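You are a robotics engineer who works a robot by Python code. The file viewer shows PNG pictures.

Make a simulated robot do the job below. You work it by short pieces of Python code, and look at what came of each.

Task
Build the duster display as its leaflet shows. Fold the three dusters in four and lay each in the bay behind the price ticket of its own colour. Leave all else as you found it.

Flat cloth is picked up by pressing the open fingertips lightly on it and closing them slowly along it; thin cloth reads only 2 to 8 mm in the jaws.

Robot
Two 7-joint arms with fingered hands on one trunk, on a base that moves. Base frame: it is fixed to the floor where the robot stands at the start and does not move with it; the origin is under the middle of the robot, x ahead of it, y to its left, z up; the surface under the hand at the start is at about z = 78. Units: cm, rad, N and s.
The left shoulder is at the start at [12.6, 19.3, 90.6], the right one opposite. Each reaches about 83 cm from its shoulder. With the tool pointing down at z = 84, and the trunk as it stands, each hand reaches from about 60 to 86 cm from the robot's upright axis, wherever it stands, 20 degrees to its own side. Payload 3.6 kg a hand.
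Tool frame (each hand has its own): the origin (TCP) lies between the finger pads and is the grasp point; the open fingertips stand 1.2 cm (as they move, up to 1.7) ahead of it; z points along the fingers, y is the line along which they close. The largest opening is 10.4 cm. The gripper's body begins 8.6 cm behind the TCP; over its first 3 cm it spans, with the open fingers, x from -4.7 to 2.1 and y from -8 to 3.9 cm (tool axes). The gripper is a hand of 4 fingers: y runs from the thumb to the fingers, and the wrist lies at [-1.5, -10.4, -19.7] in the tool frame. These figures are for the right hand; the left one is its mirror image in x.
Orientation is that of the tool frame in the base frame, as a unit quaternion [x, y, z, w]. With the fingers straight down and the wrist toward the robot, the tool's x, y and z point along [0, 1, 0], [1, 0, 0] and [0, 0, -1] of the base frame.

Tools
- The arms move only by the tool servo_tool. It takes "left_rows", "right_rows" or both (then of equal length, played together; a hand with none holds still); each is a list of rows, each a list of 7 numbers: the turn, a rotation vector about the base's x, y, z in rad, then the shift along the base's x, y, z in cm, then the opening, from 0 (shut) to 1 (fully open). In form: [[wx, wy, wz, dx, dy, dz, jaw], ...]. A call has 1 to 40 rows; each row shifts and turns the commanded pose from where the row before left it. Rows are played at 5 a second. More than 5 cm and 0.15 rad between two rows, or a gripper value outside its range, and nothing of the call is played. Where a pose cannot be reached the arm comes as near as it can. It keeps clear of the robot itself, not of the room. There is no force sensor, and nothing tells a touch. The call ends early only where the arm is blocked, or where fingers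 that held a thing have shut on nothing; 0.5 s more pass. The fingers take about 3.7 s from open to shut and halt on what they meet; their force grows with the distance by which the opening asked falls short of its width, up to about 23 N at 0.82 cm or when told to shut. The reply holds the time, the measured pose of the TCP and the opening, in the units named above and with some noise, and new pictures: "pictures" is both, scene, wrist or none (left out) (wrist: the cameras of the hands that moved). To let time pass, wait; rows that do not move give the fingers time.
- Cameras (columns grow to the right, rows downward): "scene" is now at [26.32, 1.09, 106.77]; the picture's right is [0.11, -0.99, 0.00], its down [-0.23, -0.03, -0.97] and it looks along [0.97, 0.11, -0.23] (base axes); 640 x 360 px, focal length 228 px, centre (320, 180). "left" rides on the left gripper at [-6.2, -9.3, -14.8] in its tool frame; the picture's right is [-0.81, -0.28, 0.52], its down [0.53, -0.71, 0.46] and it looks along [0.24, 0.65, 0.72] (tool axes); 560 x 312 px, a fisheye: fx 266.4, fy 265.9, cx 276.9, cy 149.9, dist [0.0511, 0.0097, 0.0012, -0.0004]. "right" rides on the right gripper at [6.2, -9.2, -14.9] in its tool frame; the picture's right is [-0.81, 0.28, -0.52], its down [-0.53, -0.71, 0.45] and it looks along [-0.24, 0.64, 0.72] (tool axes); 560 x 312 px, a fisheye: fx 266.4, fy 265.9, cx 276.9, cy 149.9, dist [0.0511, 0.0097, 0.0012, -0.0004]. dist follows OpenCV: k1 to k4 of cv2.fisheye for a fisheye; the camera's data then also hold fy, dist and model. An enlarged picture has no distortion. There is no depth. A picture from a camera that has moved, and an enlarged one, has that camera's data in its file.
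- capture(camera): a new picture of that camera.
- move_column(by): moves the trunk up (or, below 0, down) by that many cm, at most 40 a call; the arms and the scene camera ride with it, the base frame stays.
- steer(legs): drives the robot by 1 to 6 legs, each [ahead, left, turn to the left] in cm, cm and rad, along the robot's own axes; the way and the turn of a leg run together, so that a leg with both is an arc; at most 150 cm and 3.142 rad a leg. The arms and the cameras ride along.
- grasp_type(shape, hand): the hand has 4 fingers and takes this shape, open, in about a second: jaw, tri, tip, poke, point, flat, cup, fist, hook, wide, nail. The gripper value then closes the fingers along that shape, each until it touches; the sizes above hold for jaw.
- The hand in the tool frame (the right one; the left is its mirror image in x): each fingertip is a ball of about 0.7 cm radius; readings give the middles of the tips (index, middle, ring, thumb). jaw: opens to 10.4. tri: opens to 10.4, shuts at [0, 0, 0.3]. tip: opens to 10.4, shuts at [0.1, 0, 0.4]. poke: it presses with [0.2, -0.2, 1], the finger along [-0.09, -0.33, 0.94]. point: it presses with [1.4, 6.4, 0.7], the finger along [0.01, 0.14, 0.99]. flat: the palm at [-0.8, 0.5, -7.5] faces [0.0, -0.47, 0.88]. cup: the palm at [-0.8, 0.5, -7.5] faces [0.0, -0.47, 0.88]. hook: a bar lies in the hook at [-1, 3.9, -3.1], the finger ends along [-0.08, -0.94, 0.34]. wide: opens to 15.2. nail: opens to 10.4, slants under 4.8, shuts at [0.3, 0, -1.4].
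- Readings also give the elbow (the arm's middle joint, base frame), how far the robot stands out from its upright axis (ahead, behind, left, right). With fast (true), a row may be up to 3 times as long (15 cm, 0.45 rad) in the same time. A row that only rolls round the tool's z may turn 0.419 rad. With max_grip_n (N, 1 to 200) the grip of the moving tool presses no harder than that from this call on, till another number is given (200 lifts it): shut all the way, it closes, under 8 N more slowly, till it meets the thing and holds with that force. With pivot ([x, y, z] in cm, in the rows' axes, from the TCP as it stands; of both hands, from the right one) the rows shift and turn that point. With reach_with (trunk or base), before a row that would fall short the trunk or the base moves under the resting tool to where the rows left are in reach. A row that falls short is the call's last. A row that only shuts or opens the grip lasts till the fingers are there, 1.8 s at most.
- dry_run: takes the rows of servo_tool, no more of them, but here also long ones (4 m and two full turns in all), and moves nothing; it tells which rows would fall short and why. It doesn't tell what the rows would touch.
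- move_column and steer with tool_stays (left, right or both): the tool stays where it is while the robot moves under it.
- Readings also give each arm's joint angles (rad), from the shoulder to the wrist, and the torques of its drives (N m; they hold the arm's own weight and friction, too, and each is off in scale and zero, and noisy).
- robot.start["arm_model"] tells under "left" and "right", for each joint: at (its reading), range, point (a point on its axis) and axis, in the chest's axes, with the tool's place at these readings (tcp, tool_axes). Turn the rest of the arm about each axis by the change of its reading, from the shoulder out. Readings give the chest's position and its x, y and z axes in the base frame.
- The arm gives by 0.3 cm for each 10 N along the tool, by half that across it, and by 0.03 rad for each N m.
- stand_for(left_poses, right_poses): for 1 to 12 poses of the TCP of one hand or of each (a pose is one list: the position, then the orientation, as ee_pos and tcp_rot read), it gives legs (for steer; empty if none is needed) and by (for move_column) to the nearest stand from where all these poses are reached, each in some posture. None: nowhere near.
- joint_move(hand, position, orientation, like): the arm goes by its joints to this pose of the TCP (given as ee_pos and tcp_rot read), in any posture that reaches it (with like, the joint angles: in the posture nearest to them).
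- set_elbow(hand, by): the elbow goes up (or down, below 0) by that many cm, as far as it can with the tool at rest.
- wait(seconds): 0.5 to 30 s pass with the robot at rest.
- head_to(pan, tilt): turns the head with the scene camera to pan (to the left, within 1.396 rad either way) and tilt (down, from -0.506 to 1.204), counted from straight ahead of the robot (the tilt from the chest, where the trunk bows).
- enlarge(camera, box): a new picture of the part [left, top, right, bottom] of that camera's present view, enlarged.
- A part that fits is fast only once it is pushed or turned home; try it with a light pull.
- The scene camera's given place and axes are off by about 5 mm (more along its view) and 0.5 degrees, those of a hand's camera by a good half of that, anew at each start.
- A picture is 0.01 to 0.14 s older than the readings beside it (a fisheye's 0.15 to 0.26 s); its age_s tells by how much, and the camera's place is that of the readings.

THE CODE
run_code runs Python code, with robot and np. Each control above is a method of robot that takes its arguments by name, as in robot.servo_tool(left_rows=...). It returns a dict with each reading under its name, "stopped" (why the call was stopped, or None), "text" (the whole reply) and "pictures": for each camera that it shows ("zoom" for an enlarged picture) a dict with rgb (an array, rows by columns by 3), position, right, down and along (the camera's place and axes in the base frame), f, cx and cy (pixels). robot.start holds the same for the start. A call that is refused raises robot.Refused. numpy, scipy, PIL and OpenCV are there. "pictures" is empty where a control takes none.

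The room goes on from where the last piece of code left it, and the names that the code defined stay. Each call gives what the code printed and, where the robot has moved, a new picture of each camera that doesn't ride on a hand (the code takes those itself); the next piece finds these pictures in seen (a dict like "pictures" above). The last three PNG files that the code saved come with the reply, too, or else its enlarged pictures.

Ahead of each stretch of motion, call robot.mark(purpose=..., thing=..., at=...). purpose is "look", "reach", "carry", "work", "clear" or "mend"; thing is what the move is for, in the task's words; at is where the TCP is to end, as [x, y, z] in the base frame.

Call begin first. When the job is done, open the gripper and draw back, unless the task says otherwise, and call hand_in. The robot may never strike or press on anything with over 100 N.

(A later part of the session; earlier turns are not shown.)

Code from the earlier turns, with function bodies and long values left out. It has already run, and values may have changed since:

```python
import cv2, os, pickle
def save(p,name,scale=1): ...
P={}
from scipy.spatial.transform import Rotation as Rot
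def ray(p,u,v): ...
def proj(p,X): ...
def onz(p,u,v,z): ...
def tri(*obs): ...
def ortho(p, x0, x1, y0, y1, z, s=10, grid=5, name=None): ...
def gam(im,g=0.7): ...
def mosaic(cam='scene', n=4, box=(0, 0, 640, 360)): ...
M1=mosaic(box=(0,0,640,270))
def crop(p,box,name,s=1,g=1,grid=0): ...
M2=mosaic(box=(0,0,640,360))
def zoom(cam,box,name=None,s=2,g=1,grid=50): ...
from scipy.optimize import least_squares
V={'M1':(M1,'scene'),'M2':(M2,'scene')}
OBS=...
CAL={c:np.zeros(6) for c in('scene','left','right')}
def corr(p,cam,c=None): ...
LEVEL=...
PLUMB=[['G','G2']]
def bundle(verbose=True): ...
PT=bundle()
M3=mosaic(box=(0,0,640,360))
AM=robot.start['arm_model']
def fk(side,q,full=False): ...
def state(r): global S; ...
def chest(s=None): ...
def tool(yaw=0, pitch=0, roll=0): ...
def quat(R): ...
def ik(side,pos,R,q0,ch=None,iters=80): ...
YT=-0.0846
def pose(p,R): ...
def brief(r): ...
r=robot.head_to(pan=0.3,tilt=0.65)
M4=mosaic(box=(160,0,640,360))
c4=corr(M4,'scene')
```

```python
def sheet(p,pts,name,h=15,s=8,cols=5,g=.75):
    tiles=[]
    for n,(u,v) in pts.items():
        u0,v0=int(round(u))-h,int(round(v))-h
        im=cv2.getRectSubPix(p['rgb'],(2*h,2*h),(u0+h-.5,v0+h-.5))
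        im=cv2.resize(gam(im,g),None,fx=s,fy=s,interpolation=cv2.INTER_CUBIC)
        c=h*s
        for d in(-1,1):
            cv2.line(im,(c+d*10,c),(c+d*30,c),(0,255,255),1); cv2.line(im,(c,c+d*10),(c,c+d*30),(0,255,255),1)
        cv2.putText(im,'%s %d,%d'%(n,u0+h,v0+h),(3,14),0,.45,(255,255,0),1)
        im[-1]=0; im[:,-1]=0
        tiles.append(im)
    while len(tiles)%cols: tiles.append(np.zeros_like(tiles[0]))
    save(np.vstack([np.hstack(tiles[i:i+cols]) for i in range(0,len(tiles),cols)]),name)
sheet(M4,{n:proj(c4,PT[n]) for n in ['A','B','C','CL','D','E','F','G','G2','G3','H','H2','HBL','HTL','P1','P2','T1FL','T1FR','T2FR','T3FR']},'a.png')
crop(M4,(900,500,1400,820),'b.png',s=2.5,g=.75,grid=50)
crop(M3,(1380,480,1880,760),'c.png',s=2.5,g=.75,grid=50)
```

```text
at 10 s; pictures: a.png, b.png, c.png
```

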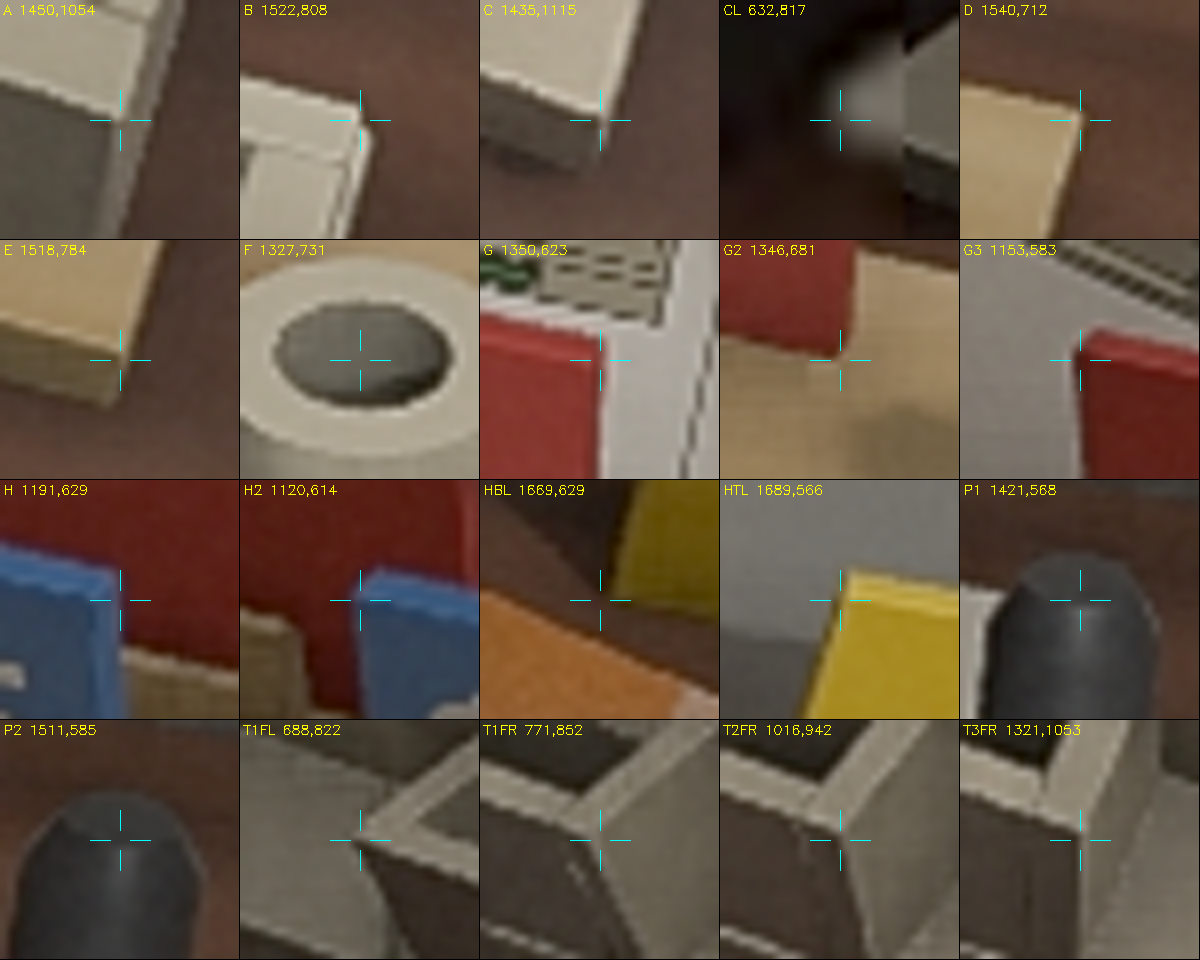

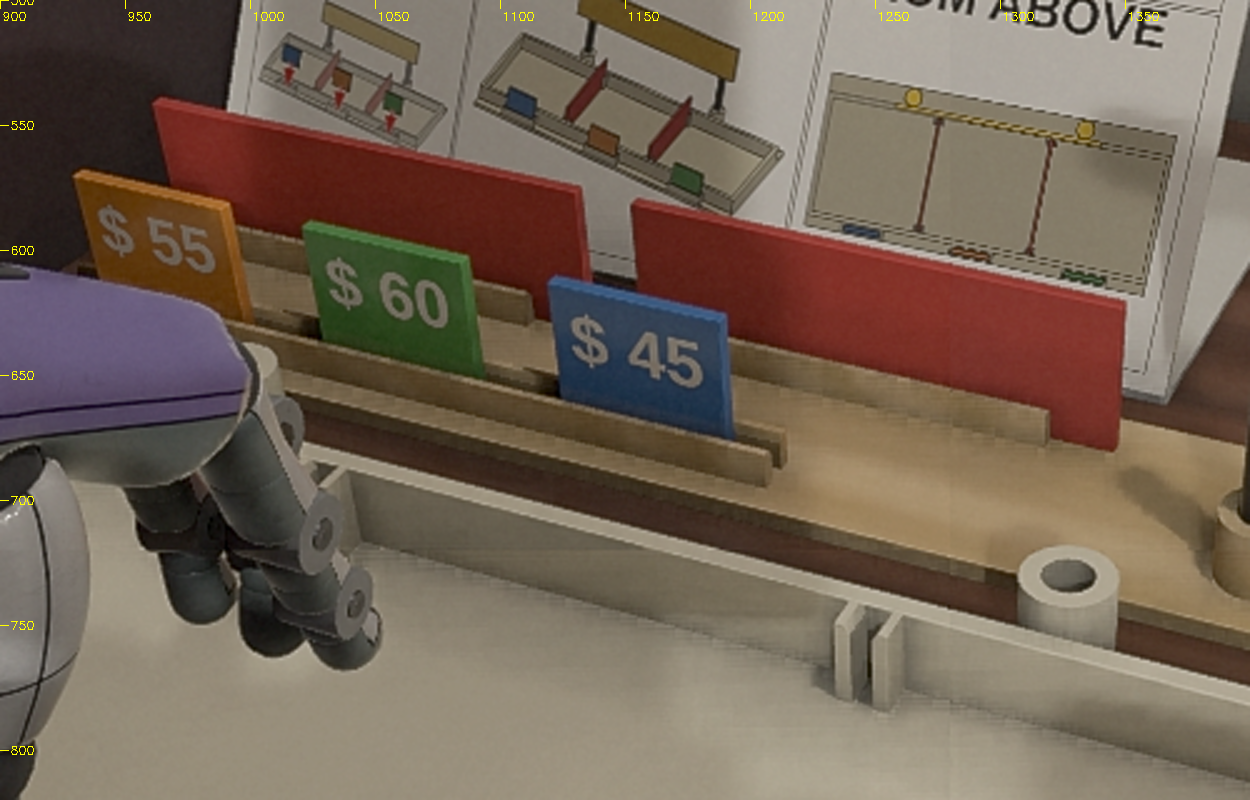

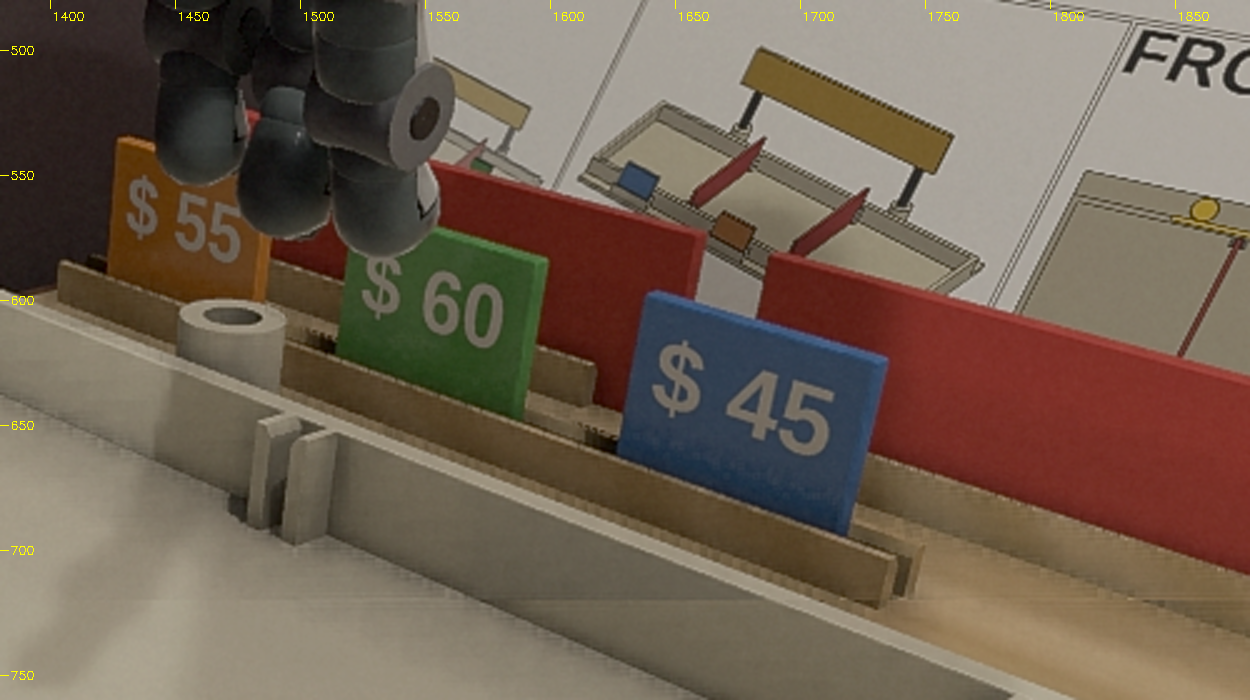

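```python
OBS['M4']=dict(A=(1450,1054),B=(1521.8,806.3),C=(1434.8,1114.5),D=(1540.2,711.3),E=(1518,783.3),F=(1327.4,730.4),G=(1350,622.7),G2=(1346,680.5),G3=(1152.2,582),H=(1190,628),H2=(1119.5,613.3),HBL=(1670.3,629),HTL=(1689.5,565.3),P1=(1420.7,565.6),P2=(1510.6,582.3),T1FL=(687.8,821.4),T1FR=(770,851.3),T2FR=(1015.6,940.7),T3FR=(1321,1052.2),
 K=(1131.6,576.4),OTL=(929.6,570.4),OTR=(992,583.2),GTL=(1021.2,590.8),GTR=(1086.4,604.4),LBR=(1366.4,660.4),LTR=(1437.5,320),LTL=(1029,278))
OBS['M3']=dict(FL=(1473.2,606.4),K=(1659.6,574.4),G3=(1688,582.4),H2=(1638,597.6),H=(1732.4,624.4),GTR=(1596.8,585.2),OTL=(1426.8,535.6),LTR=(2254,272),LTL=(1622,272))
OBS['M1'].update(FL=(937.5,427.5),GTL=(982.5,374),GTR=(1061.5,384),OTR=(948,367.5),K=(1124.5,366),LTR=(1518,30),LBR=(1416,480))
OBS['M2'].update(LBR=(573,632),LTR=(478,127))
LEVEL+= [['F','FL'],['H','GTL','GTR','OTL','OTR'],['G','K']]
PT=bundle()
c1,c2,c3,c4=[corr(m,'scene') for m in(M1,M2,M3,M4)]
```

```text
cost 44.94148040686428 302
[('M1', 'K', array([-1.9,  0.4])), ('M1', 'LTR', array([1.5, 0.6])), ('L0a', 'G', array([ 0.2, -1.8])), ('L0c', 'T1FR', array([ 0. , -2.5])), ('R0b', 'A', array([-1.2,  1. ])), ('R0b', 'T3FL', array([-1.1, -1.2])), ('R0b', 'T3BL', array([2.2, 0.2])), ('M3', 'H', array([1.5, 0.5]))]
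scene [-0.2373  0.1833  1.2596 -0.0026 -0.0014 -0.0056] [0.04  0.176 0.106 0.001 0.001 0.001]
left [-0.3142  0.1088 -0.0259  0.0012 -0.0043  0.0021] [0.157 0.104 0.134 0.001 0.002 0.001]
right [ 0.0835  0.1119 -0.1472 -0.0008 -0.001   0.006 ] [0.132 0.141 0.154 0.002 0.002 0.002]
A [48.67  2.68 81.88] [0.06 0.06 0.2 ]
B [69.09  0.95 81.88] [0.1  0.09 0.2 ]
C [46.86  2.83 78.87] [0.06 0.06 0.2 ]
CL [51.95 62.29 78.87] [0.13 0.19 0.2 ]
Cb [72.29  0.66 78.87] [0.14 0.09 0.2 ]
D [85.22  0.48 78.7 ] [0.14 0.11 0.2 ]
E [75.29  1.33 78.7 ] [0.11 0.1  0.2 ]
F [71.92 15.63 82.95] [0.11 0.1  0.2 ]
FL [74.42 45.4  82.96] [0.22 0.2  0.2 ]
G [84.69 17.14 84.64] [0.13 0.12 0.19]
G2 [84.73 17.18 78.71] [0.13 0.12 0.2 ]
G3 [86.05 35.8  84.66] [0.16 0.14 0.19]
GTL [80.97 46.17 84.68] [0.17 0.17 0.19]
GTR [80.58 39.59 84.68] [0.17 0.15 0.19]
H [79.71 29.61 84.68] [0.13 0.12 0.19]
H2 [80.06 36.22 84.69] [0.14 0.13 0.19]
HBL [103.97 -10.53  77.94] [0.32 0.16 0.25]
HTL [103.72 -10.52  84.95] [0.34 0.14 0.22]
K [86.46 38.04 84.64] [0.2  0.16 0.2 ]
LBR [88.67 16.34 78.35] [0.55 0.18 0.3 ]
LTL [107.19  56.81 104.41] [0.44 0.28 0.2 ]
LTR [103.82  15.15 104.39] [0.23 0.13 0.2 ]
OTL [81.75 56.12 84.68] [0.18 0.18 0.19]
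OTR [81.43 49.41 84.69] [0.18 0.18 0.19]
P1 [78.96 10.94 93.72] [0.14 0.11 0.2 ]
P2 [78.48  4.53 93.71] [0.16 0.1  0.2 ]
T1BR [52.37 48.07 80.76] [0.11 0.14 0.2 ]
T1FL [51.37 55.73 80.75] [0.1  0.14 0.2 ]
T1FR [50.73 48.22 80.75] [0.11 0.13 0.2 ]
T2BR [50.71 28.61 80.76] [0.09 0.1  0.2 ]
T2FR [49.1  28.81 80.74] [0.08 0.09 0.2 ]
T3BL [49.72 16.66 80.76] [0.06 0.07 0.2 ]
T3BR [49.1   9.16 80.76] [0.06 0.06 0.2 ]
T3FL [48.08 16.79 80.76] [0.06 0.07 0.2 ]
T3FR [47.43  9.31 80.75] [0.06 0.06 0.2 ]
at 10 s; pictures: none, as the robot has not moved
```

```python
d=PT['CL']-PT['C']; YT=-np.arctan2(d[0],d[1]); d2=PT['Cb']-PT['C']; print(YT,np.arctan2(d2[1],d2[0]))
RT=Rot.from_euler('z',YT).as_matrix(); OT=np.array([PT['C'][0],PT['C'][1],0])
def toT(X): return ((np.asarray(X)-OT)@RT).round(2)
def frT(X): return np.asarray(X,float)@RT.T+OT
for n in PT: print(n,toT(PT[n]),end='; ')
print()
def f(c,off,s,pts,z):
    return [toT(onz(c,off[0]+u/s,off[1]+v/s,z))[:2].tolist() for u,v in pts]
print('back R rib feet M1',f(c1,(1080,250),2,[(315,650),(333,653),(353,659),(372,662),(388,647)],78.87))
print('back R rib feet M2',f(c2,(0,370),1.5,[(448,701),(474,698),(502,692),(526,690),(550,664)],78.87))
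print('back R rib feet M4',f(c4,(900,500),2.5,[(836,695),(853,699),(873,707),(890,711)],78.87))
print('back L rib feet M1',f(c1,(420,320),2,[(1087,391),(1101,394),(1118,398),(1133,400)],78.87))
print('back L rib feet M3',f(c3,(1380,480),2.5,[(248,523),(263,529),(282,538),(298,545),(329,534)],78.87))
print('front wall inner M2',f(c2,(100,950),1.5,[(976,62),(1016,57),(1011,85)],81.88))
print('back wall inner M2',f(c2,(0,370),1.5,[(1225,478),(1252,475),(1254,464)],81.88))
print('back wall inner M1',f(c1,(1080,250),2,[(1082,682),(1116,689),(1119,677)],81.88))
print('holder inner M2',f(c2,(100,950),1.5,[(102,402),(590,287),(620,220),(155,325)],80.76))
print('holder inner M1',f(c1,(1000,650),2,[(323,287),(668,400),(700,350),(360,244)],80.76))
cR0=corr(P['R0b'],'right'); cL0=corr(P['L0b'],'left')
print('front R rib tops R0b',f(cR0,(0,0),2,[(156,318),(167,324),(110,337),(197,347),(209,353),(158,366)],81.88))
print('socket',f(c4,(900,500),2.5,[(1041,575),(1096,575),(1018,575),(1119,577)],82.95))
print('post dia',np.linalg.norm(ray(c1,1080+790/2,250+200/2)-ray(c1,1080+849/2,250+206/2))*np.linalg.norm(np.array([78.96,10.94,89.5])-c1['position']))
ortho(c4,44,92,-2,66,81.88,s=18,name='a.png')
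```

```text
-0.08539843010173438 -0.08522099426183953
A [ 1.81 -0.   81.88]; B [22.31  0.02 81.88]; C [ 0.    0.   78.87]; CL [-0.   59.67 78.87]; Cb [25.53  0.   78.87]; D [38.43  0.92 78.7 ]; E [28.46  0.92 78.7 ]; F [23.87 14.89 82.95]; FL [23.83 44.76 82.96]; G [36.47 17.49 84.64]; G2 [36.51 17.53 78.71]; G3 [36.24 36.19 84.66]; GTL [30.29 46.09 84.68]; GTR [30.47 39.5  84.68]; H [30.45 29.49 84.68]; H2 [30.23 36.1  84.69]; HBL [58.04 -8.44 77.94]; HTL [57.8  -8.45 84.95]; K [36.46 38.46 84.64]; LBR [40.51 17.02 78.35]; LTL [ 55.51  58.93 104.41]; LTR [ 55.7   17.13 104.39]; OTL [30.22 56.07 84.68]; OTR [30.47 49.35 84.69]; P1 [31.29 10.82 93.72]; P2 [31.36  4.39 93.71]; T1BR [ 1.64 45.54 80.76]; T1FL [-0.01 53.09 80.75]; T1FR [-0.01 45.55 80.75]; T2BR [ 1.64 26.01 80.76]; T2FR [ 0.02 26.08 80.74]; T3BL [ 1.67 14.02 80.76]; T3BR [ 1.69  6.5  80.76]; T3FL [ 0.03 14.01 80.76]; T3FR [ 0.01  6.5  80.75]; 
back R rib feet M1 [[20.53, 21.02], [20.59, 20.47], [20.5, 19.8], [20.56, 19.24], [21.6, 19.23]]
back R rib feet M2 [[20.53, 21.15], [20.47, 20.54], [20.56, 19.95], [20.47, 19.36], [21.7, 19.33]]
back R rib feet M4 [[20.57, 21.07], [20.6, 20.52], [20.49, 19.8], [20.52, 19.25]]
back L rib feet M1 [[20.46, 40.72], [20.46, 40.16], [20.45, 39.46], [20.53, 38.92]]
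back L rib feet M3 [[20.56, 40.61], [20.59, 40.1], [20.56, 39.4], [20.57, 38.85], [21.79, 38.84]]
front wall inner M2 [[2.64, 0.74], [2.54, 0.01], [1.8, 0.01]]
back wall inner M2 [[21.62, 0.8], [21.57, 0.02], [22.31, 0.03]]
back wall inner M1 [[21.63, 0.79], [21.61, 0.0], [22.29, 0.02]]
holder inner M2 [[0.29, 13.59], [0.28, 6.84], [1.7, 6.85], [1.7, 13.64]]
holder inner M1 [[0.36, 13.66], [0.32, 6.86], [1.72, 6.83], [1.73, 13.68]]
front R rib tops R0b [[3.79, 21.0], [3.81, 20.68], [2.56, 20.93], [3.7, 19.6], [3.74, 19.26], [2.57, 19.48]]
socket [[23.62, 15.65], [24.24, 14.14], [23.35, 16.28], [24.41, 13.47]]
post dia 1.5975045795169174
at 10 s; pictures: a.png
```

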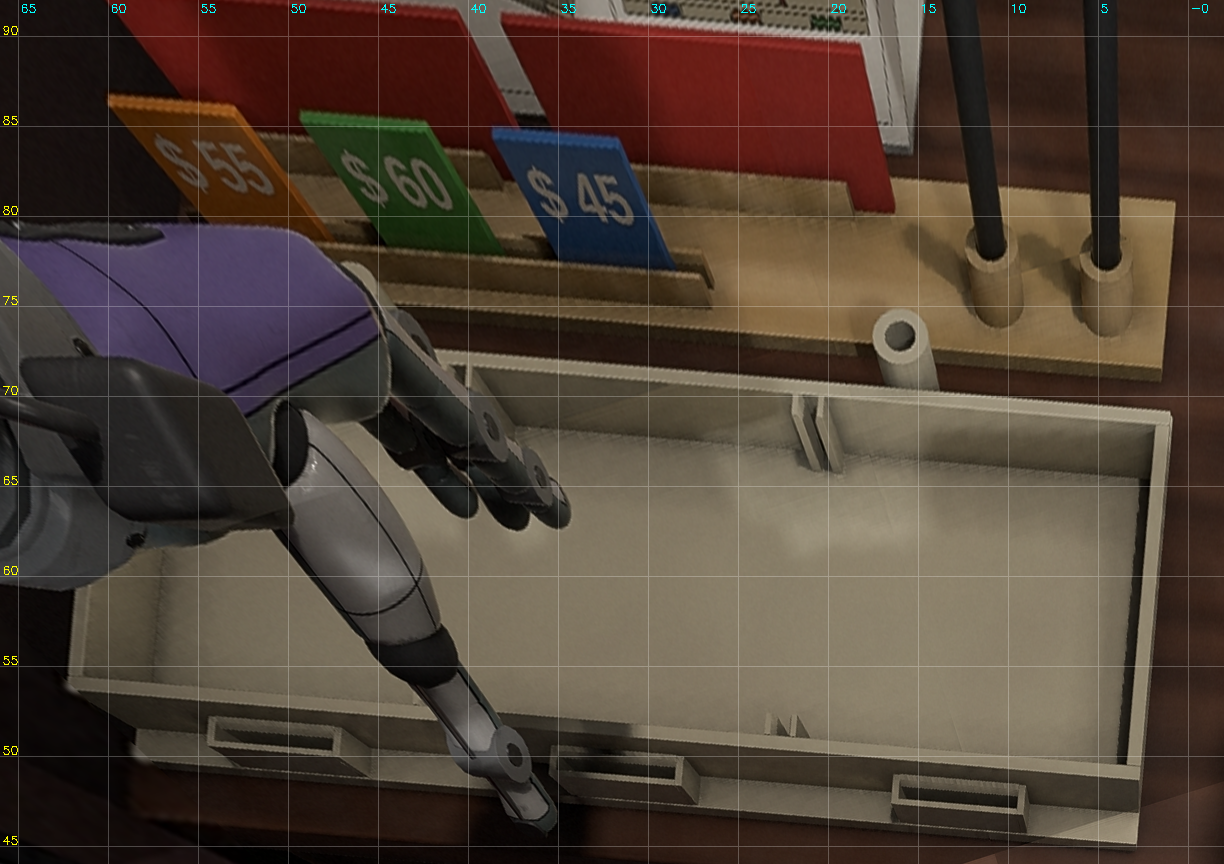

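```python
from scipy.interpolate import PchipInterpolator
from scipy.spatial.transform import RotationSpline
CMD={}
def sync(sides=('left','right')):
    for s in sides:
        j=CMD[s][2] if s in CMD else 1.0
        CMD[s]=(np.array(S[s+'_ee_pos'],float),Rot.from_quat(S[s+'_tcp_rot']).as_matrix(),j)
sync()
def path(start,wps,v=3.5,w=0.12,n=None,ease=True):
    """smooth path through waypoints (pos,R,jaw); returns the list of poses, one per row"""
    K=[start]
    for p in wps:
        p=list(p)+[None]*(3-len(p))
        K.append((np.array(K[-1][0] if p[0] is None else p[0],float),K[-1][1] if p[1] is None else p[1],K[-1][2] if p[2] is None else p[2]))
    rv=[Rot.from_matrix(b[1]@a[1].T).as_rotvec() for a,b in zip(K,K[1:])]
    dt=[max(np.linalg.norm(b[0]-a[0])/v,np.linalg.norm(r_)/w,0.3) for a,b,r_ in zip(K,K[1:],rv)]
    T=np.r_[0,np.cumsum(dt)]
    Pp=PchipInterpolator(T,np.array([k[0] for k in K]))
    N=n or int(np.ceil(T[-1]*(1.25 if ease else 1)))
    N=max(N,1)
    while True:
        x=np.arange(1,N+1)/N
        if ease:
            a=.2; s=np.where(x<a,x*x/(2*a),np.where(x>1-a,1-a-(1-x)**2/(2*a),x-a/2))/(1-a)
        else: s=x
        out=[]
        for t in s*T[-1]:
            i=min(np.searchsorted(T,t,side='right')-1,len(dt)-1); fr=(t-T[i])/dt[i]
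            out.append((Pp(t),Rot.from_rotvec(rv[i]*fr).as_matrix()@K[i][1],float(np.clip(K[i][2]+(K[i+1][2]-K[i][2])*fr,0,1))))
        rw=np.array(torows(start,out))
        if n or (np.linalg.norm(rw[:,3:6],axis=1).max()<4.9 and np.linalg.norm(rw[:,:3],axis=1).max()<.148): return out
        N+=1
def torows(start,poses):
    rows=[]; a=start
    for b in poses:
        rows.append([float(x) for x in np.r_[Rot.from_matrix(b[1]@a[1].T).as_rotvec(),b[0]-a[0],b[2]]]); a=b
    return rows
def plan(left=None,right=None,v=3.5,w=.12,ease=True,n=None):
    W={s:x for s,x in(('left',left),('right',right)) if x}
    ps={s:path(CMD[s],x,v,w,n,ease) for s,x in W.items()}
    N=max(len(p) for p in ps.values())
    return {s:(p if len(p)==N else path(CMD[s],W[s],v,w,N,ease)) for s,p in ps.items()}
def play(ps,dry=False,quiet=False,**kw):
    N=len(next(iter(ps.values())))
    if dry:
        r=robot.dry_run(**{s+'_rows':torows(CMD[s],p[::max(1,int(np.ceil(N/39)))]+[p[-1]]) for s,p in ps.items()}); print(N,'rows:',r['text'][:700]); return r
    for i in range(0,N,40):
        r=robot.servo_tool(**{s+'_rows':torows(CMD[s],p[i:i+40]) for s,p in ps.items()},pictures='none',**kw)
        state(r)
        for s,p in ps.items(): CMD[s]=p[i:i+40][-1]
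        if r['stopped']:
            print('STOPPED',r['stopped']); sync(list(ps)); break
    if not quiet:
        for s in ps:
            e=Rot.from_matrix(Rot.from_quat(S[s+'_tcp_rot']).as_matrix()@CMD[s][1].T).as_rotvec()
            print(s,'t',S['t'],'pos',S[s+'_ee_pos'],'err',(np.array(S[s+'_ee_pos'])-CMD[s][0]).round(2),e.round(3),'w',S[s+'_gripper_width'],'elbow',S[s+'_elbow'],'q',np.round(S[s+'_joint angles'],2))
        extra=[l for l in r['text'].split('\n') if l.split(':')[0] not in r]
        if extra: print(extra)
    return r
def go(left=None,right=None,v=3.5,w=.12,ease=True,n=None,dry=False,**kw):
    return play(plan(left,right,v,w,ease,n),dry=dry,**kw)
def grip(left=None,right=None,n=1,**kw):
    ps={s:[(CMD[s][0],CMD[s][1],j)]*n for s,j in(('left',left),('right',right)) if j is not None}
    return play(ps,**kw)
def family(side,pos,R,base=(0,0,0),dz=0,tries=30,seed=0):
    cp,cR=chest(); b=S['robot x, y, heading']
    Rb=Rot.from_euler('z',base[2]).as_matrix(); o=np.array([b[0],b[1],0])
    ch=(Rb@(cp-o)+o+np.array([base[0],base[1],dz]),Rb@cR)
    rg=np.array(AM[side]['range']); rng=np.random.default_rng(seed); out=[]
    q0=np.array(S[side+'_joint angles'])
    for k in range(tries):
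        q,e,pts=ik(side,pos,R,np.clip(q0+rng.normal(size=7)*.6*(k>0),rg[:,0]+.05,rg[:,1]-.05),ch)
        if e<.05: out.append((pts[3].round(0).tolist(),round(float(np.minimum(q-rg[:,0],rg[:,1]-q).min()),2),q.round(2).tolist()))
    out.sort(key=lambda a:a[0][2])
    return out
for nm,p,R in[('pickR',frT([36.6,26.85,83.2]),tool(YT)),('pickL',frT([36.6,47.8,83.2]),tool(YT)),('putR',frT([12.1,20.13,83.4]),tool(YT-np.pi/2)),('putL',frT([12.1,39.6,83.4]),tool(YT-np.pi/2)),('putL+',frT([12.1,39.6,83.4]),tool(YT+np.pi/2))]:
    o=family('left',p,R,base=(23,0,0)); print(nm,p.round(1),len(o))
    for a in o[::max(1,len(o)//5)]: print('   ',a)
```

```text
pickR [85.6 26.5 83.2] 30
    ([49.0, 42.0, 101.0], 0.9, [1.47, 0.87, -0.93, 1.57, 0.87, -1.11, 0.52])
    ([50.0, 43.0, 105.0], 0.94, [1.73, 0.94, -1.32, 1.57, 0.97, -0.96, 0.65])
    ([51.0, 43.0, 108.0], 0.94, [1.89, 0.96, -1.55, 1.57, 1.02, -0.87, 0.72])
    ([51.0, 43.0, 110.0], 0.83, [2.01, 0.95, -1.73, 1.57, 1.06, -0.81, 0.77])
    ([52.0, 42.0, 115.0], 0.4, [2.3, 0.88, -2.17, 1.57, 1.15, -0.62, 0.91])
pickL [87.4 47.3 83.2] 30
    ([49.0, 43.0, 103.0], 0.89, [1.51, 0.91, -0.71, 0.93, 1.24, -1.0, -0.29])
    ([49.0, 44.0, 107.0], 0.89, [1.78, 1.01, -1.32, 0.93, 1.6, -0.81, -0.25])
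    ([49.0, 44.0, 109.0], 0.89, [1.9, 1.02, -1.56, 0.93, 1.74, -0.74, -0.26])
    ([50.0, 44.0, 110.0], 0.78, [2.02, 1.01, -1.79, 0.93, 1.89, -0.67, -0.28])
    ([50.0, 44.0, 112.0], 0.49, [2.16, 0.98, -2.08, 0.93, 2.1, -0.59, -0.34])
putR [60.6 21.9 83.4] 29
    ([39.0, 48.0, 104.0], 0.45, [1.11, 1.25, -0.73, 2.06, 1.82, -1.23, -1.07])
    ([40.0, 49.0, 109.0], 0.45, [1.74, 1.34, -1.48, 2.06, 1.96, -1.03, -1.14])
    ([40.0, 49.0, 110.0], 0.45, [1.85, 1.34, -1.59, 2.06, 1.98, -1.01, -1.15])
    ([41.0, 49.0, 111.0], 0.45, [2.07, 1.33, -1.85, 2.06, 2.02, -0.96, -1.18])
    ([42.0, 48.0, 115.0], 0.19, [2.52, 1.26, -2.38, 2.06, 2.17, -0.83, -1.28])
    ([43.0, 48.0, 117.0], 0.05, [2.62, 1.21, -2.51, 2.06, 2.23, -0.78, -1.32])
putL [62.3 41.3 83.4] 29
    ([36.0, 50.0, 108.0], 0.52, [1.03, 1.4, -0.63, 1.51, 2.08, -1.49, -1.69])
    ([36.0, 50.0, 109.0], 0.58, [1.38, 1.45, -1.05, 1.51, 2.15, -1.42, -1.73])
    ([37.0, 50.0, 111.0], 0.63, [1.99, 1.46, -1.74, 1.51, 2.24, -1.36, -1.78])
    ([37.0, 50.0, 112.0], 0.53, [2.25, 1.45, -2.04, 1.51, 2.28, -1.34, -1.8])
    ([38.0, 50.0, 114.0], 0.03, [2.67, 1.4, -2.54, 1.51, 2.38, -1.27, -1.86])
    ([38.0, 50.0, 114.0], 0.03, [2.67, 1.4, -2.54, 1.51, 2.38, -1.27, -1.86])
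putL+ [62.3 41.3 83.4] 30
    ([38.0, 49.0, 106.0], 0.11, [1.17, 1.35, -0.87, 2.19, 0.78, -1.9, 2.2])
    ([39.0, 49.0, 109.0], 0.2, [1.68, 1.39, -1.44, 2.19, 0.85, -1.81, 2.29])
    ([39.0, 49.0, 110.0], 0.23, [1.89, 1.39, -1.67, 2.19, 0.88, -1.78, 2.31])
    ([39.0, 49.0, 111.0], 0.25, [2.01, 1.39, -1.8, 2.19, 0.89, -1.76, 2.33])
    ([40.0, 49.0, 114.0], 0.26, [2.46, 1.34, -2.3, 2.19, 0.95, -1.67, 2.4])
at 10 s; pictures: none, as the robot has not moved
```

```python
robot.mark(purpose='reach',thing='right divider',at=[85.6,26.5,83.2])
r=robot.steer(legs=[[23,0,0]]); brief(r); sync()
r=robot.head_to(pan=0.55,tilt=0.8); state(r)
M5=mosaic(box=(160,0,640,360)); c5=corr(M5,'scene'); print(c5['position'])
sheet(M5,{n:proj(c5,PT[n]) for n in ['A','B','C','D','E','F','G','G2','H','P1','P2','T3FR','T3FL','T2FR','LTR']},'a.png')
```

```text
stopped: None
  t 11.9
  left_ee_pos [68.0, 26.19, 95.38]
  left_gripper_width 10.36
  left_joint angles [2.126, 1.414, -1.482, 2.377, 1.101, -1.279, 1.03]
  left_elbow [38.7, 49.6, 112.9]
  right_ee_pos [70.45, -13.29, 104.55]
  right_gripper_width 10.36
  right_joint angles [2.323, 0.899, -1.372, 2.238, -1.871, 1.618, -1.838]
  right_elbow [52.1, -41.9, 117.7]
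  robot x, y, heading [23.32, 0.04, -0.006]
  stands out [55.0, 27.0, 56.0, 48.0]
  chest position [29.36, 0.0, 113.63]
  trunk travel left (down, up) [-35.9, 17.7]
[ 41.45448803   4.93236667 123.15999607]
at 13 s; pictures: scene, a.png
```

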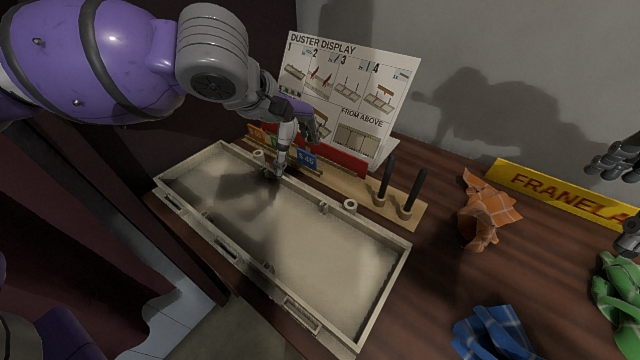

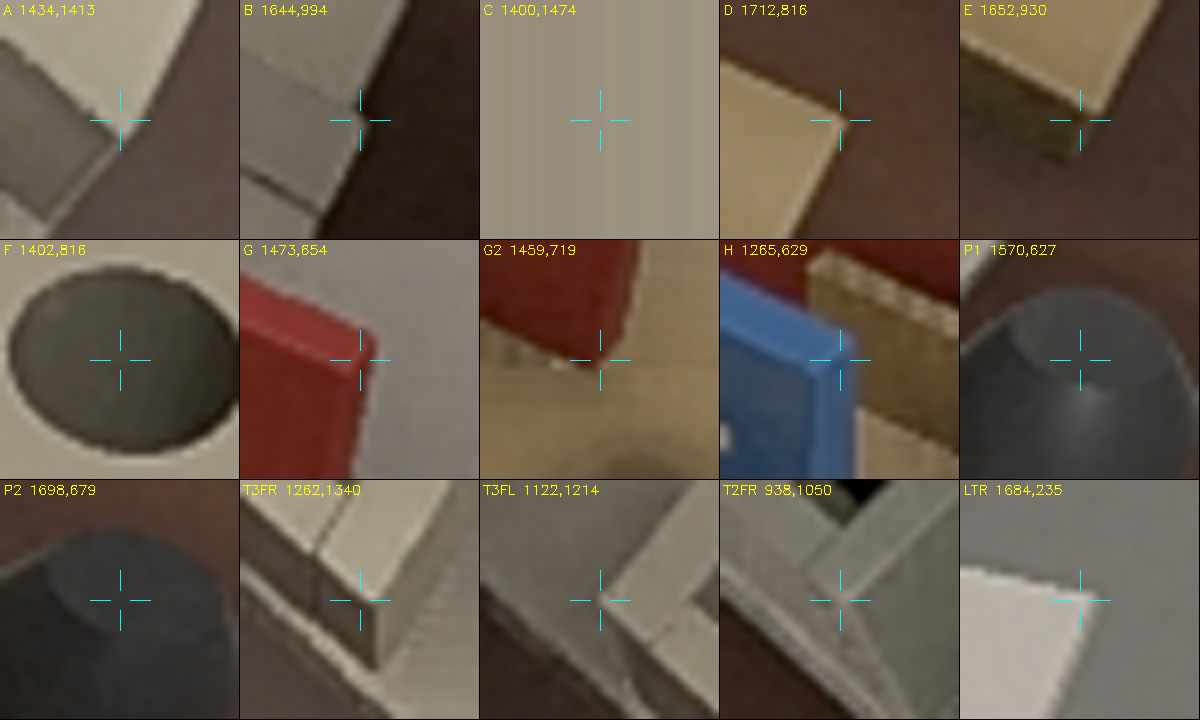

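```python
V['M5']=(M5,'scene')
OBS['M5']=dict(A=(1435,1415.5),B=(1644,993),D=(1713.5,816.3),E=(1654,929.5),F=(1402.7,816),G=(1472,656.5),G2=(1457.8,720.3),H=(1262,631),P1=(1570,624),P2=(1699,677),T3FR=(1264,1341.7),T3FL=(1122.5,1213.8),T2FR=(938,1049.5),LTR=(1686,234.3))
PT=bundle(False)
def settray():
    global YT,RT,OT
    d=PT['CL']-PT['C']; YT=-np.arctan2(d[0],d[1]); RT=Rot.from_euler('z',YT).as_matrix(); OT=np.array([PT['C'][0],PT['C'][1],0])
settray(); print(YT,OT,CAL)
for n in ['A','B','F','FL','G','G2','G3','K','H','H2','P1','P2','T3FR','T3FL','T1FL']: print(n,toT(PT[n]),end='; ')
print()
gR=(PT['G']+PT['G3'])/2+RT@[0.22,0,0]; gR[2]=83.0
robot.mark(purpose='reach',thing='right divider',at=gR.tolist())
Rg=tool(YT+0.008)
w=[(gR+[-4,0,9],Rg,.4),(gR+[0,0,4.5],Rg,.33)]
go(left=w,dry=True)
r=go(left=w,v=3)
P['L1']=robot.capture(camera='left')['pictures']['left']; save(P['L1'],'a.png',2)
print(S['left_fingertips'])
```

```text
-0.08641132507723388 [46.89266218  2.80854916  0.        ] {'scene': array([-0.23293059,  0.07588942,  1.20348646, -0.00221141, -0.00060779, -0.00495894]), 'left': array([-0.43914374,  0.01490546, -0.09812111,  0.00165894, -0.00298101,  0.00269995]), 'right': array([ 0.23294364, -0.01139716, -0.27633809, -0.00192678, -0.00074996,  0.00554478])}
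A [ 1.81 -0.   82.  ]; B [22.35  0.03 82.  ]; F [23.91 14.9  83.07]; FL [23.87 44.82 83.07]; G [36.4  17.47 84.79]; G2 [36.45 17.52 78.85]; G3 [36.23 36.19 84.8 ]; K [36.45 38.46 84.78]; H [30.38 29.45 84.83]; H2 [30.2  36.09 84.83]; P1 [31.46 10.89 93.83]; P2 [31.54  4.43 93.82]; T3FR [ 0.01  6.5  80.86]; T3FL [ 0.04 14.03 80.86]; T1FL [-0.01 53.13 80.86]; 
8 rows: every row is in reach
left fingertips at the last pose, as now bent (base frame): [[91.3, 25.3, 87.2], [91.5, 27.0, 87.1], [91.8, 28.7, 87.5], [79.7, 26.9, 87.3]]
left t 15.3 pos [85.6, 26.44, 87.49] err [-0.01  0.05 -0.01] [0.004 0.001 0.001] w 3.36 elbow [50.6, 43.6, 109.8] q [ 1.97  0.98 -1.53  1.62  1.08 -0.97  0.71]
[[-0.66, 2.26, 0.44], [1.11, 2.38, 0.41], [2.76, 2.51, 0.0], [-0.04, -2.5, 0.33]]
at 15 s; pictures: scene, a.png
```

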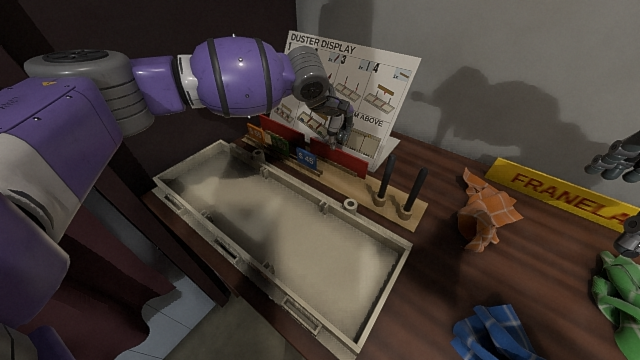

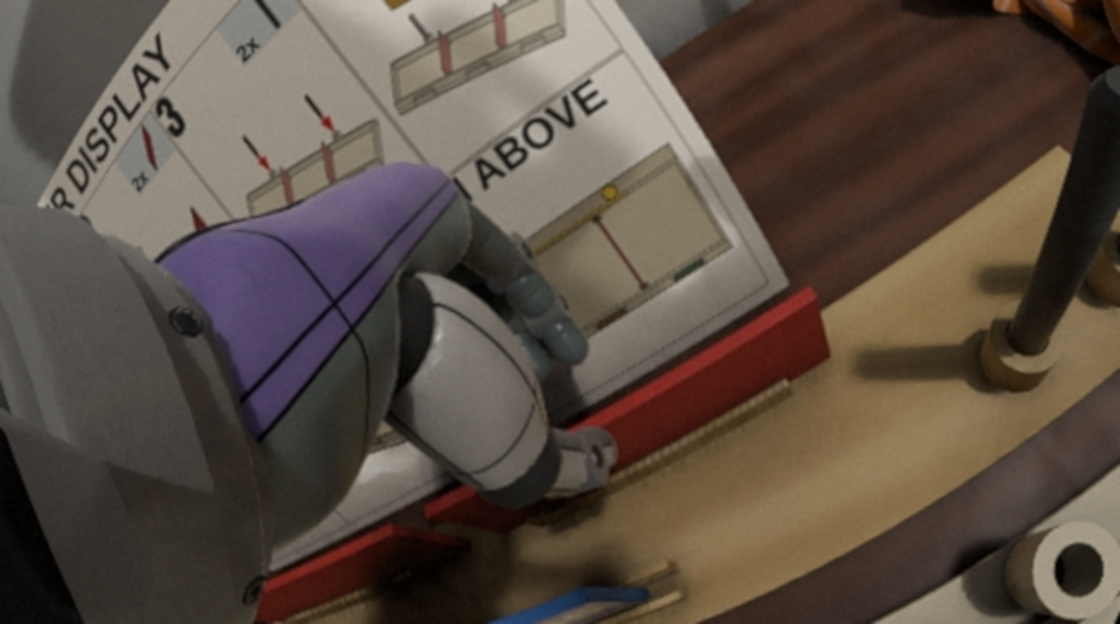

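```python
SH={}
def zsheet(cam,pts,name='a.png',half=24,cols=5,size=240,g=.7,span=None,lines=None):
    """enlarged patches around 3D points; the cross is the predicted place"""
    base=robot.capture(camera=cam)['pictures'][cam]; cb=corr(base,cam); H,W=base['rgb'].shape[:2]
    tiles=[]; SH.clear()
    for n,X in pts.items():
        u,v=proj(cb,X)
        if not(0<u<W and 0<v<H): print(n,'out of view'); continue
        hw,hh=(53,30) if cam=='scene' else (40,40)
        u0=int(np.clip(u-hw,0,W-2*hw)); v0=int(np.clip(v-hh,0,H-2*hh))
        z=robot.enlarge(camera=cam,box=[u0,v0,u0+2*hw,v0+2*hh])['pictures']['zoom']; cz=corr(z,cam)
        uu,vv=proj(cz,X)
        depth=(np.array(X)-cz['position'])@cz['along']
        s=size/((span or 2.0)*z['f']/depth)
        A=np.array([[s,0,size/2-.5-s*(uu-.5)],[0,s,size/2-.5-s*(vv-.5)]])
        im=cv2.warpAffine(gam(z['rgb'],g),A,(size,size),flags=cv2.INTER_CUBIC); c=size//2
        for a,b in(lines or []):
            q=proj(cz,np.linspace(a,b,60)); q=(q-[uu,vv])*s+size/2-.5
            if np.abs(q).max()<1e5: cv2.polylines(im,[np.round(q*16).astype(np.int32)],False,(0,255,0),1,cv2.LINE_AA,4)
        for d in(-1,1):
            cv2.line(im,(c+d*10,c),(c+d*30,c),(0,255,255),1); cv2.line(im,(c,c+d*10),(c,c+d*30),(0,255,255),1)
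        cv2.putText(im,n,(3,14),0,.5,(255,255,0),1); im[-1]=0; im[:,-1]=0
        k=len(tiles); SH[n]=(z,cam,uu,vv,s,(k%cols)*size+size/2,(k//cols)*size+size/2); tiles.append(im)
    if not tiles: return {}
    cols=min(cols,len(tiles))
    while len(tiles)%cols: tiles.append(np.zeros_like(tiles[0]))
    save(np.vstack([np.hstack(tiles[i:i+cols]) for i in range(0,len(tiles),cols)]),name)
    return dict(SH)
def pick(sh,n,U,Vv):
    z,cam,uu,vv,s,cu,cv=sh[n]
    return z,cam,uu+(U-cu)/s,vv+(Vv-cv)/s
def addobs(tag,sh,**pts):
    # stored in one virtual pinhole view, f=800
    z,cam=next(iter(sh.values()))[:2]
    q={k:z[k] for k in('position','right','down','along')}; q.update(f=800.,cx=0.,cy=0.); V[tag]=(q,cam); OBS[tag]={}
    for n,(U,Vv) in pts.items():
        z,cam,u,v=pick(sh,n,U,Vv); OBS[tag][n]=(800*(u-z['cx'])/z['f'],800*(v-z['cy'])/z['f'])
def cray(sh,n,U,Vv):
    z,cam,u,v=pick(sh,n,U,Vv); return corr(z,cam),u,v
sh=zsheet('left',{n:PT[n] for n in['G','G2','G3','K','F','D','H','LBR']},cols=4,size=300,span=2.5)
```

```text
at 15 s; pictures: a.png
```

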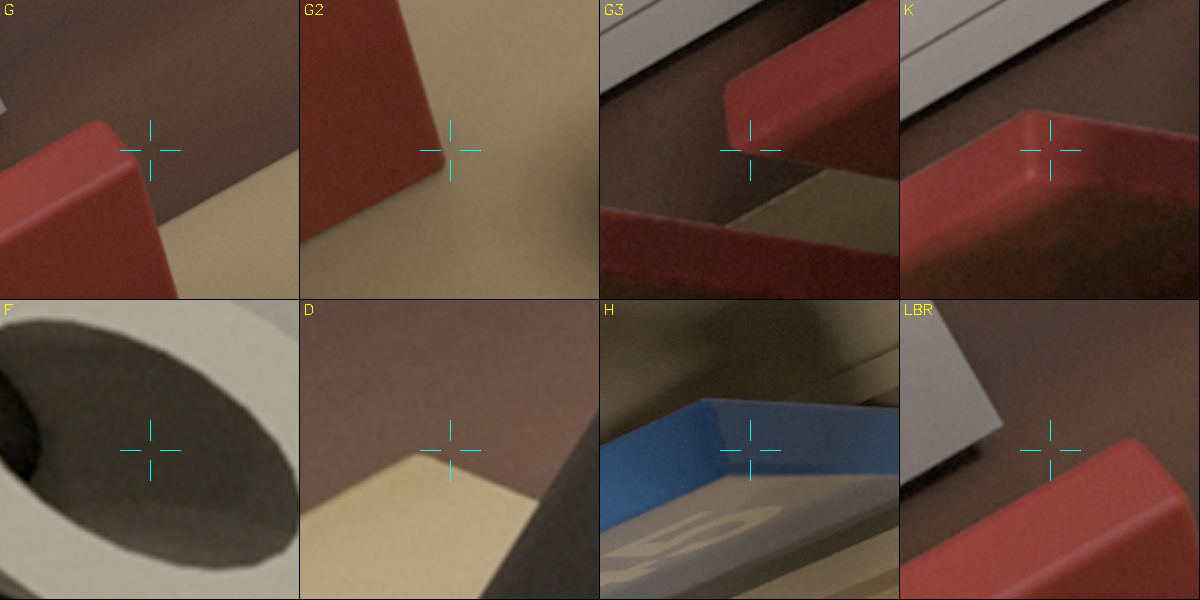

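```python
addobs('L1',sh,G=(135,160),G2=(446,165),G3=(730,150),K=(1031,180),F=(134,445),D=(418,452),H=(726,474),LBR=(1003,425))
def bundle(verbose=True):
    names=sorted({n for o in OBS.values() for n in o})
    names=[n for n in names if sum(n in o for o in OBS.values())>=2]
    X0=[PT[n] if n in PT else tri(*[(V[v][0],*o[n]) for v,o in OBS.items() if n in o])[0] for n in names]
    cams=['scene','left','right']
    sig={'scene':[.4,.4,.8]+[.007]*3,'left':[.25,.25,.4]+[.004]*3,'right':[.25,.25,.4]+[.004]*3}
    def res(x,det=False):
        c={k:x[6*i:6*i+6] for i,k in enumerate(cams)}
        X=dict(zip(names,x[18:].reshape(-1,3))); out=[]; D=[]
        for v,o in OBS.items():
            q=corr(V[v][0],V[v][1],c[V[v][1]])
            ns=[n for n in o if n in X]
            if not ns: continue
            XX=np.array([X[n] for n in ns]); dep=(XX-q['position'])@q['along']
            e=proj(q,XX)-np.array([o[n] for n in ns]); sg=np.hypot(.7,.05*q['f']/dep)
            out.append((e/sg[:,None]).ravel()); D+=[(v,n,(ee*d_/q['f']).round(2)) for n,ee,s_,d_ in zip(ns,e,sg,dep) if np.linalg.norm(ee)>1.8*s_]
        for k in cams: out.append(c[k]/sig[k])
        for L in LEVEL:
            z=np.array([X[n][2] for n in L if n in X]); out.append((z-z.mean())/.03)
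        for a,b in PLUMB: out.append((X[a]-X[b])[:2]/.1)
        if det: return D
        return np.concatenate(out)
    s=least_squares(res,np.concatenate([CAL[k] for k in cams]+[np.ravel(X0)]),loss='soft_l1')
    for i,k in enumerate(cams): CAL[k]=s.x[6*i:6*i+6]
    sd=np.sqrt(np.diag(np.linalg.inv(s.jac.T@s.jac)))
    out=dict(zip(names,s.x[18:].reshape(-1,3)))
    if verbose:
        print('cost',round(s.cost,1),len(s.fun),res(s.x,True))
        for i,k in enumerate(cams): print(k,CAL[k].round(4),sd[6*i:6*i+6].round(3))
    return out
PT=bundle(); settray(); print(YT,OT)
for n in ['A','B','F','FL','G','G2','G3','K','H','H2','P1','P2','T3FR','T3FL','T1FL']: print(n,toT(PT[n]),end='; ')
print()
gR=(PT['G']+PT['G3'])/2+RT@[0.25,0,0]; gR[2]=83.1; print(gR)
r=go(left=[(gR,Rg,.25)],v=1.8)
r=grip(left=0,max_grip_n=200)
print(S['left_fingertips'])
sh=zsheet('left',{n:PT[n] for n in['G','G2','G3']},cols=4,size=300,span=2.5)
```

```text
cost 48.9 346 [('M1', 'K', array([-0.21,  0.03])), ('M1', 'LTR', array([0.12, 0.04])), ('M2', 'H', array([-0.11, -0.01])), ('M2', 'LBR', array([ 0.21, -0.02])), ('L0a', 'P1', array([-0.15,  0.04])), ('L0c', 'T1FR', array([-0.01, -0.11])), ('R0a', 'G2', array([-0.06,  0.14])), ('R0b', 'T3BL', array([0.13, 0.02])), ('M5', 'H', array([ 0.12, -0.04])), ('L1', 'H', array([ 0.07, -0.07]))]
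scene [-0.2337  0.0485  1.1964 -0.0023 -0.0021 -0.0061] [0.056 0.144 0.091 0.001 0.001 0.001]
left [-0.3374  0.0381 -0.107   0.0011 -0.0061  0.0014] [0.149 0.083 0.11  0.001 0.002 0.001]
right [ 0.2192 -0.0289 -0.2853 -0.0006 -0.0014  0.0042] [0.135 0.138 0.138 0.002 0.002 0.002]
-0.0846076222924305 [46.90415918  2.85371909  0.        ]
A [ 1.82 -0.01 82.  ]; B [22.35  0.02 82.01]; F [23.94 14.9  83.07]; FL [23.92 44.87 83.07]; G [36.37 17.48 84.81]; G2 [36.4  17.51 78.86]; G3 [36.28 36.23 84.8 ]; K [36.28 38.44 84.83]; H [30.31 29.46 84.87]; H2 [30.16 36.08 84.87]; P1 [31.43 10.88 93.85]; P2 [31.5   4.42 93.85]; T3FR [-0.    6.49 80.9 ]; T3FL [ 0.02 14.01 80.9 ]; T1FL [-0.03 53.09 80.9 ]; 
[85.61865177 26.5203543  83.1       ]
left t 16.6 pos [85.58, 26.47, 83.09] err [-0.04 -0.05 -0.01] [ 0.003 -0.     0.001] w 2.63 elbow [50.9, 43.2, 108.3] q [ 1.91  0.96 -1.58  1.59  1.01 -0.87  0.75]
left t 18.3 pos [85.61, 26.44, 83.1] err [-0.01 -0.08  0.  ] [ 0.006 -0.    -0.002] w 0.03 elbow [50.9, 43.2, 108.3] q [ 1.91  0.96 -1.58  1.59  1.02 -0.87  0.75]
[[-0.58, 0.5, 0.37], [1.13, 0.61, 0.29], [2.78, 0.58, 0.07], [0.05, -0.96, 0.32]]
at 18 s; pictures: scene, a.png
```

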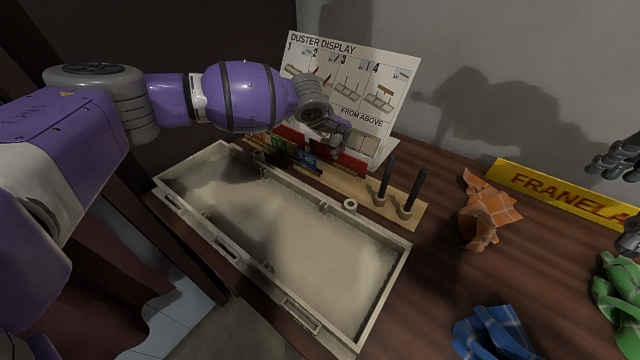

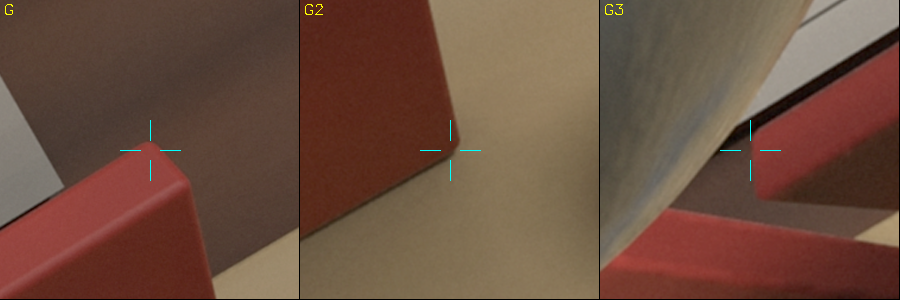

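```python
Rp=tool(YT-np.pi/2)
tR=frT([12.13,20.15-0.25,83.1])
robot.mark(purpose='carry',thing='right divider',at=tR.tolist())
w=[(gR+[-.2,0,3],Rg),(gR+[-1.5,0,8],Rg),(frT([28,25.5,92]),tool(YT-.4)),(frT([15,20.6,90.5]),tool(YT-1.4)),(tR+[0,0,4.3],Rp)]
ps=plan(left=w,v=3,w=.13); play(ps,dry=True)
r=play(ps)
print(S['left_fingertips'])
z=zoom('scene',[230,170,390,300],'a.png',s=2,g=.8)
save(robot.capture(camera='left')['pictures']['left'],'b.png',2)
save(robot.capture(camera='right')['pictures']['right'],'c.png',2)
```

```text
19 rows: every row is in reach
left fingertips at the last pose, as now bent (base frame): [[60.1, 21.2, 87.0], [61.7, 20.9, 87.1], [63.4, 20.8, 87.3], [60.7, 22.6, 87.1]]
left t 22.5 pos [60.63, 21.67, 87.4] err [-0.04  0.01  0.  ] [-0.004  0.004 -0.003] w 0.0 elbow [40.1, 49.2, 110.6] q [ 1.88  1.36 -1.5   2.1   2.02 -1.1  -1.08]
[[-0.53, 0.7, 0.38], [1.05, 0.47, 0.26], [2.71, 0.32, 0.03], [-0.09, -0.89, 0.17]]
at 23 s; pictures: scene, a.png, b.png, c.png
```

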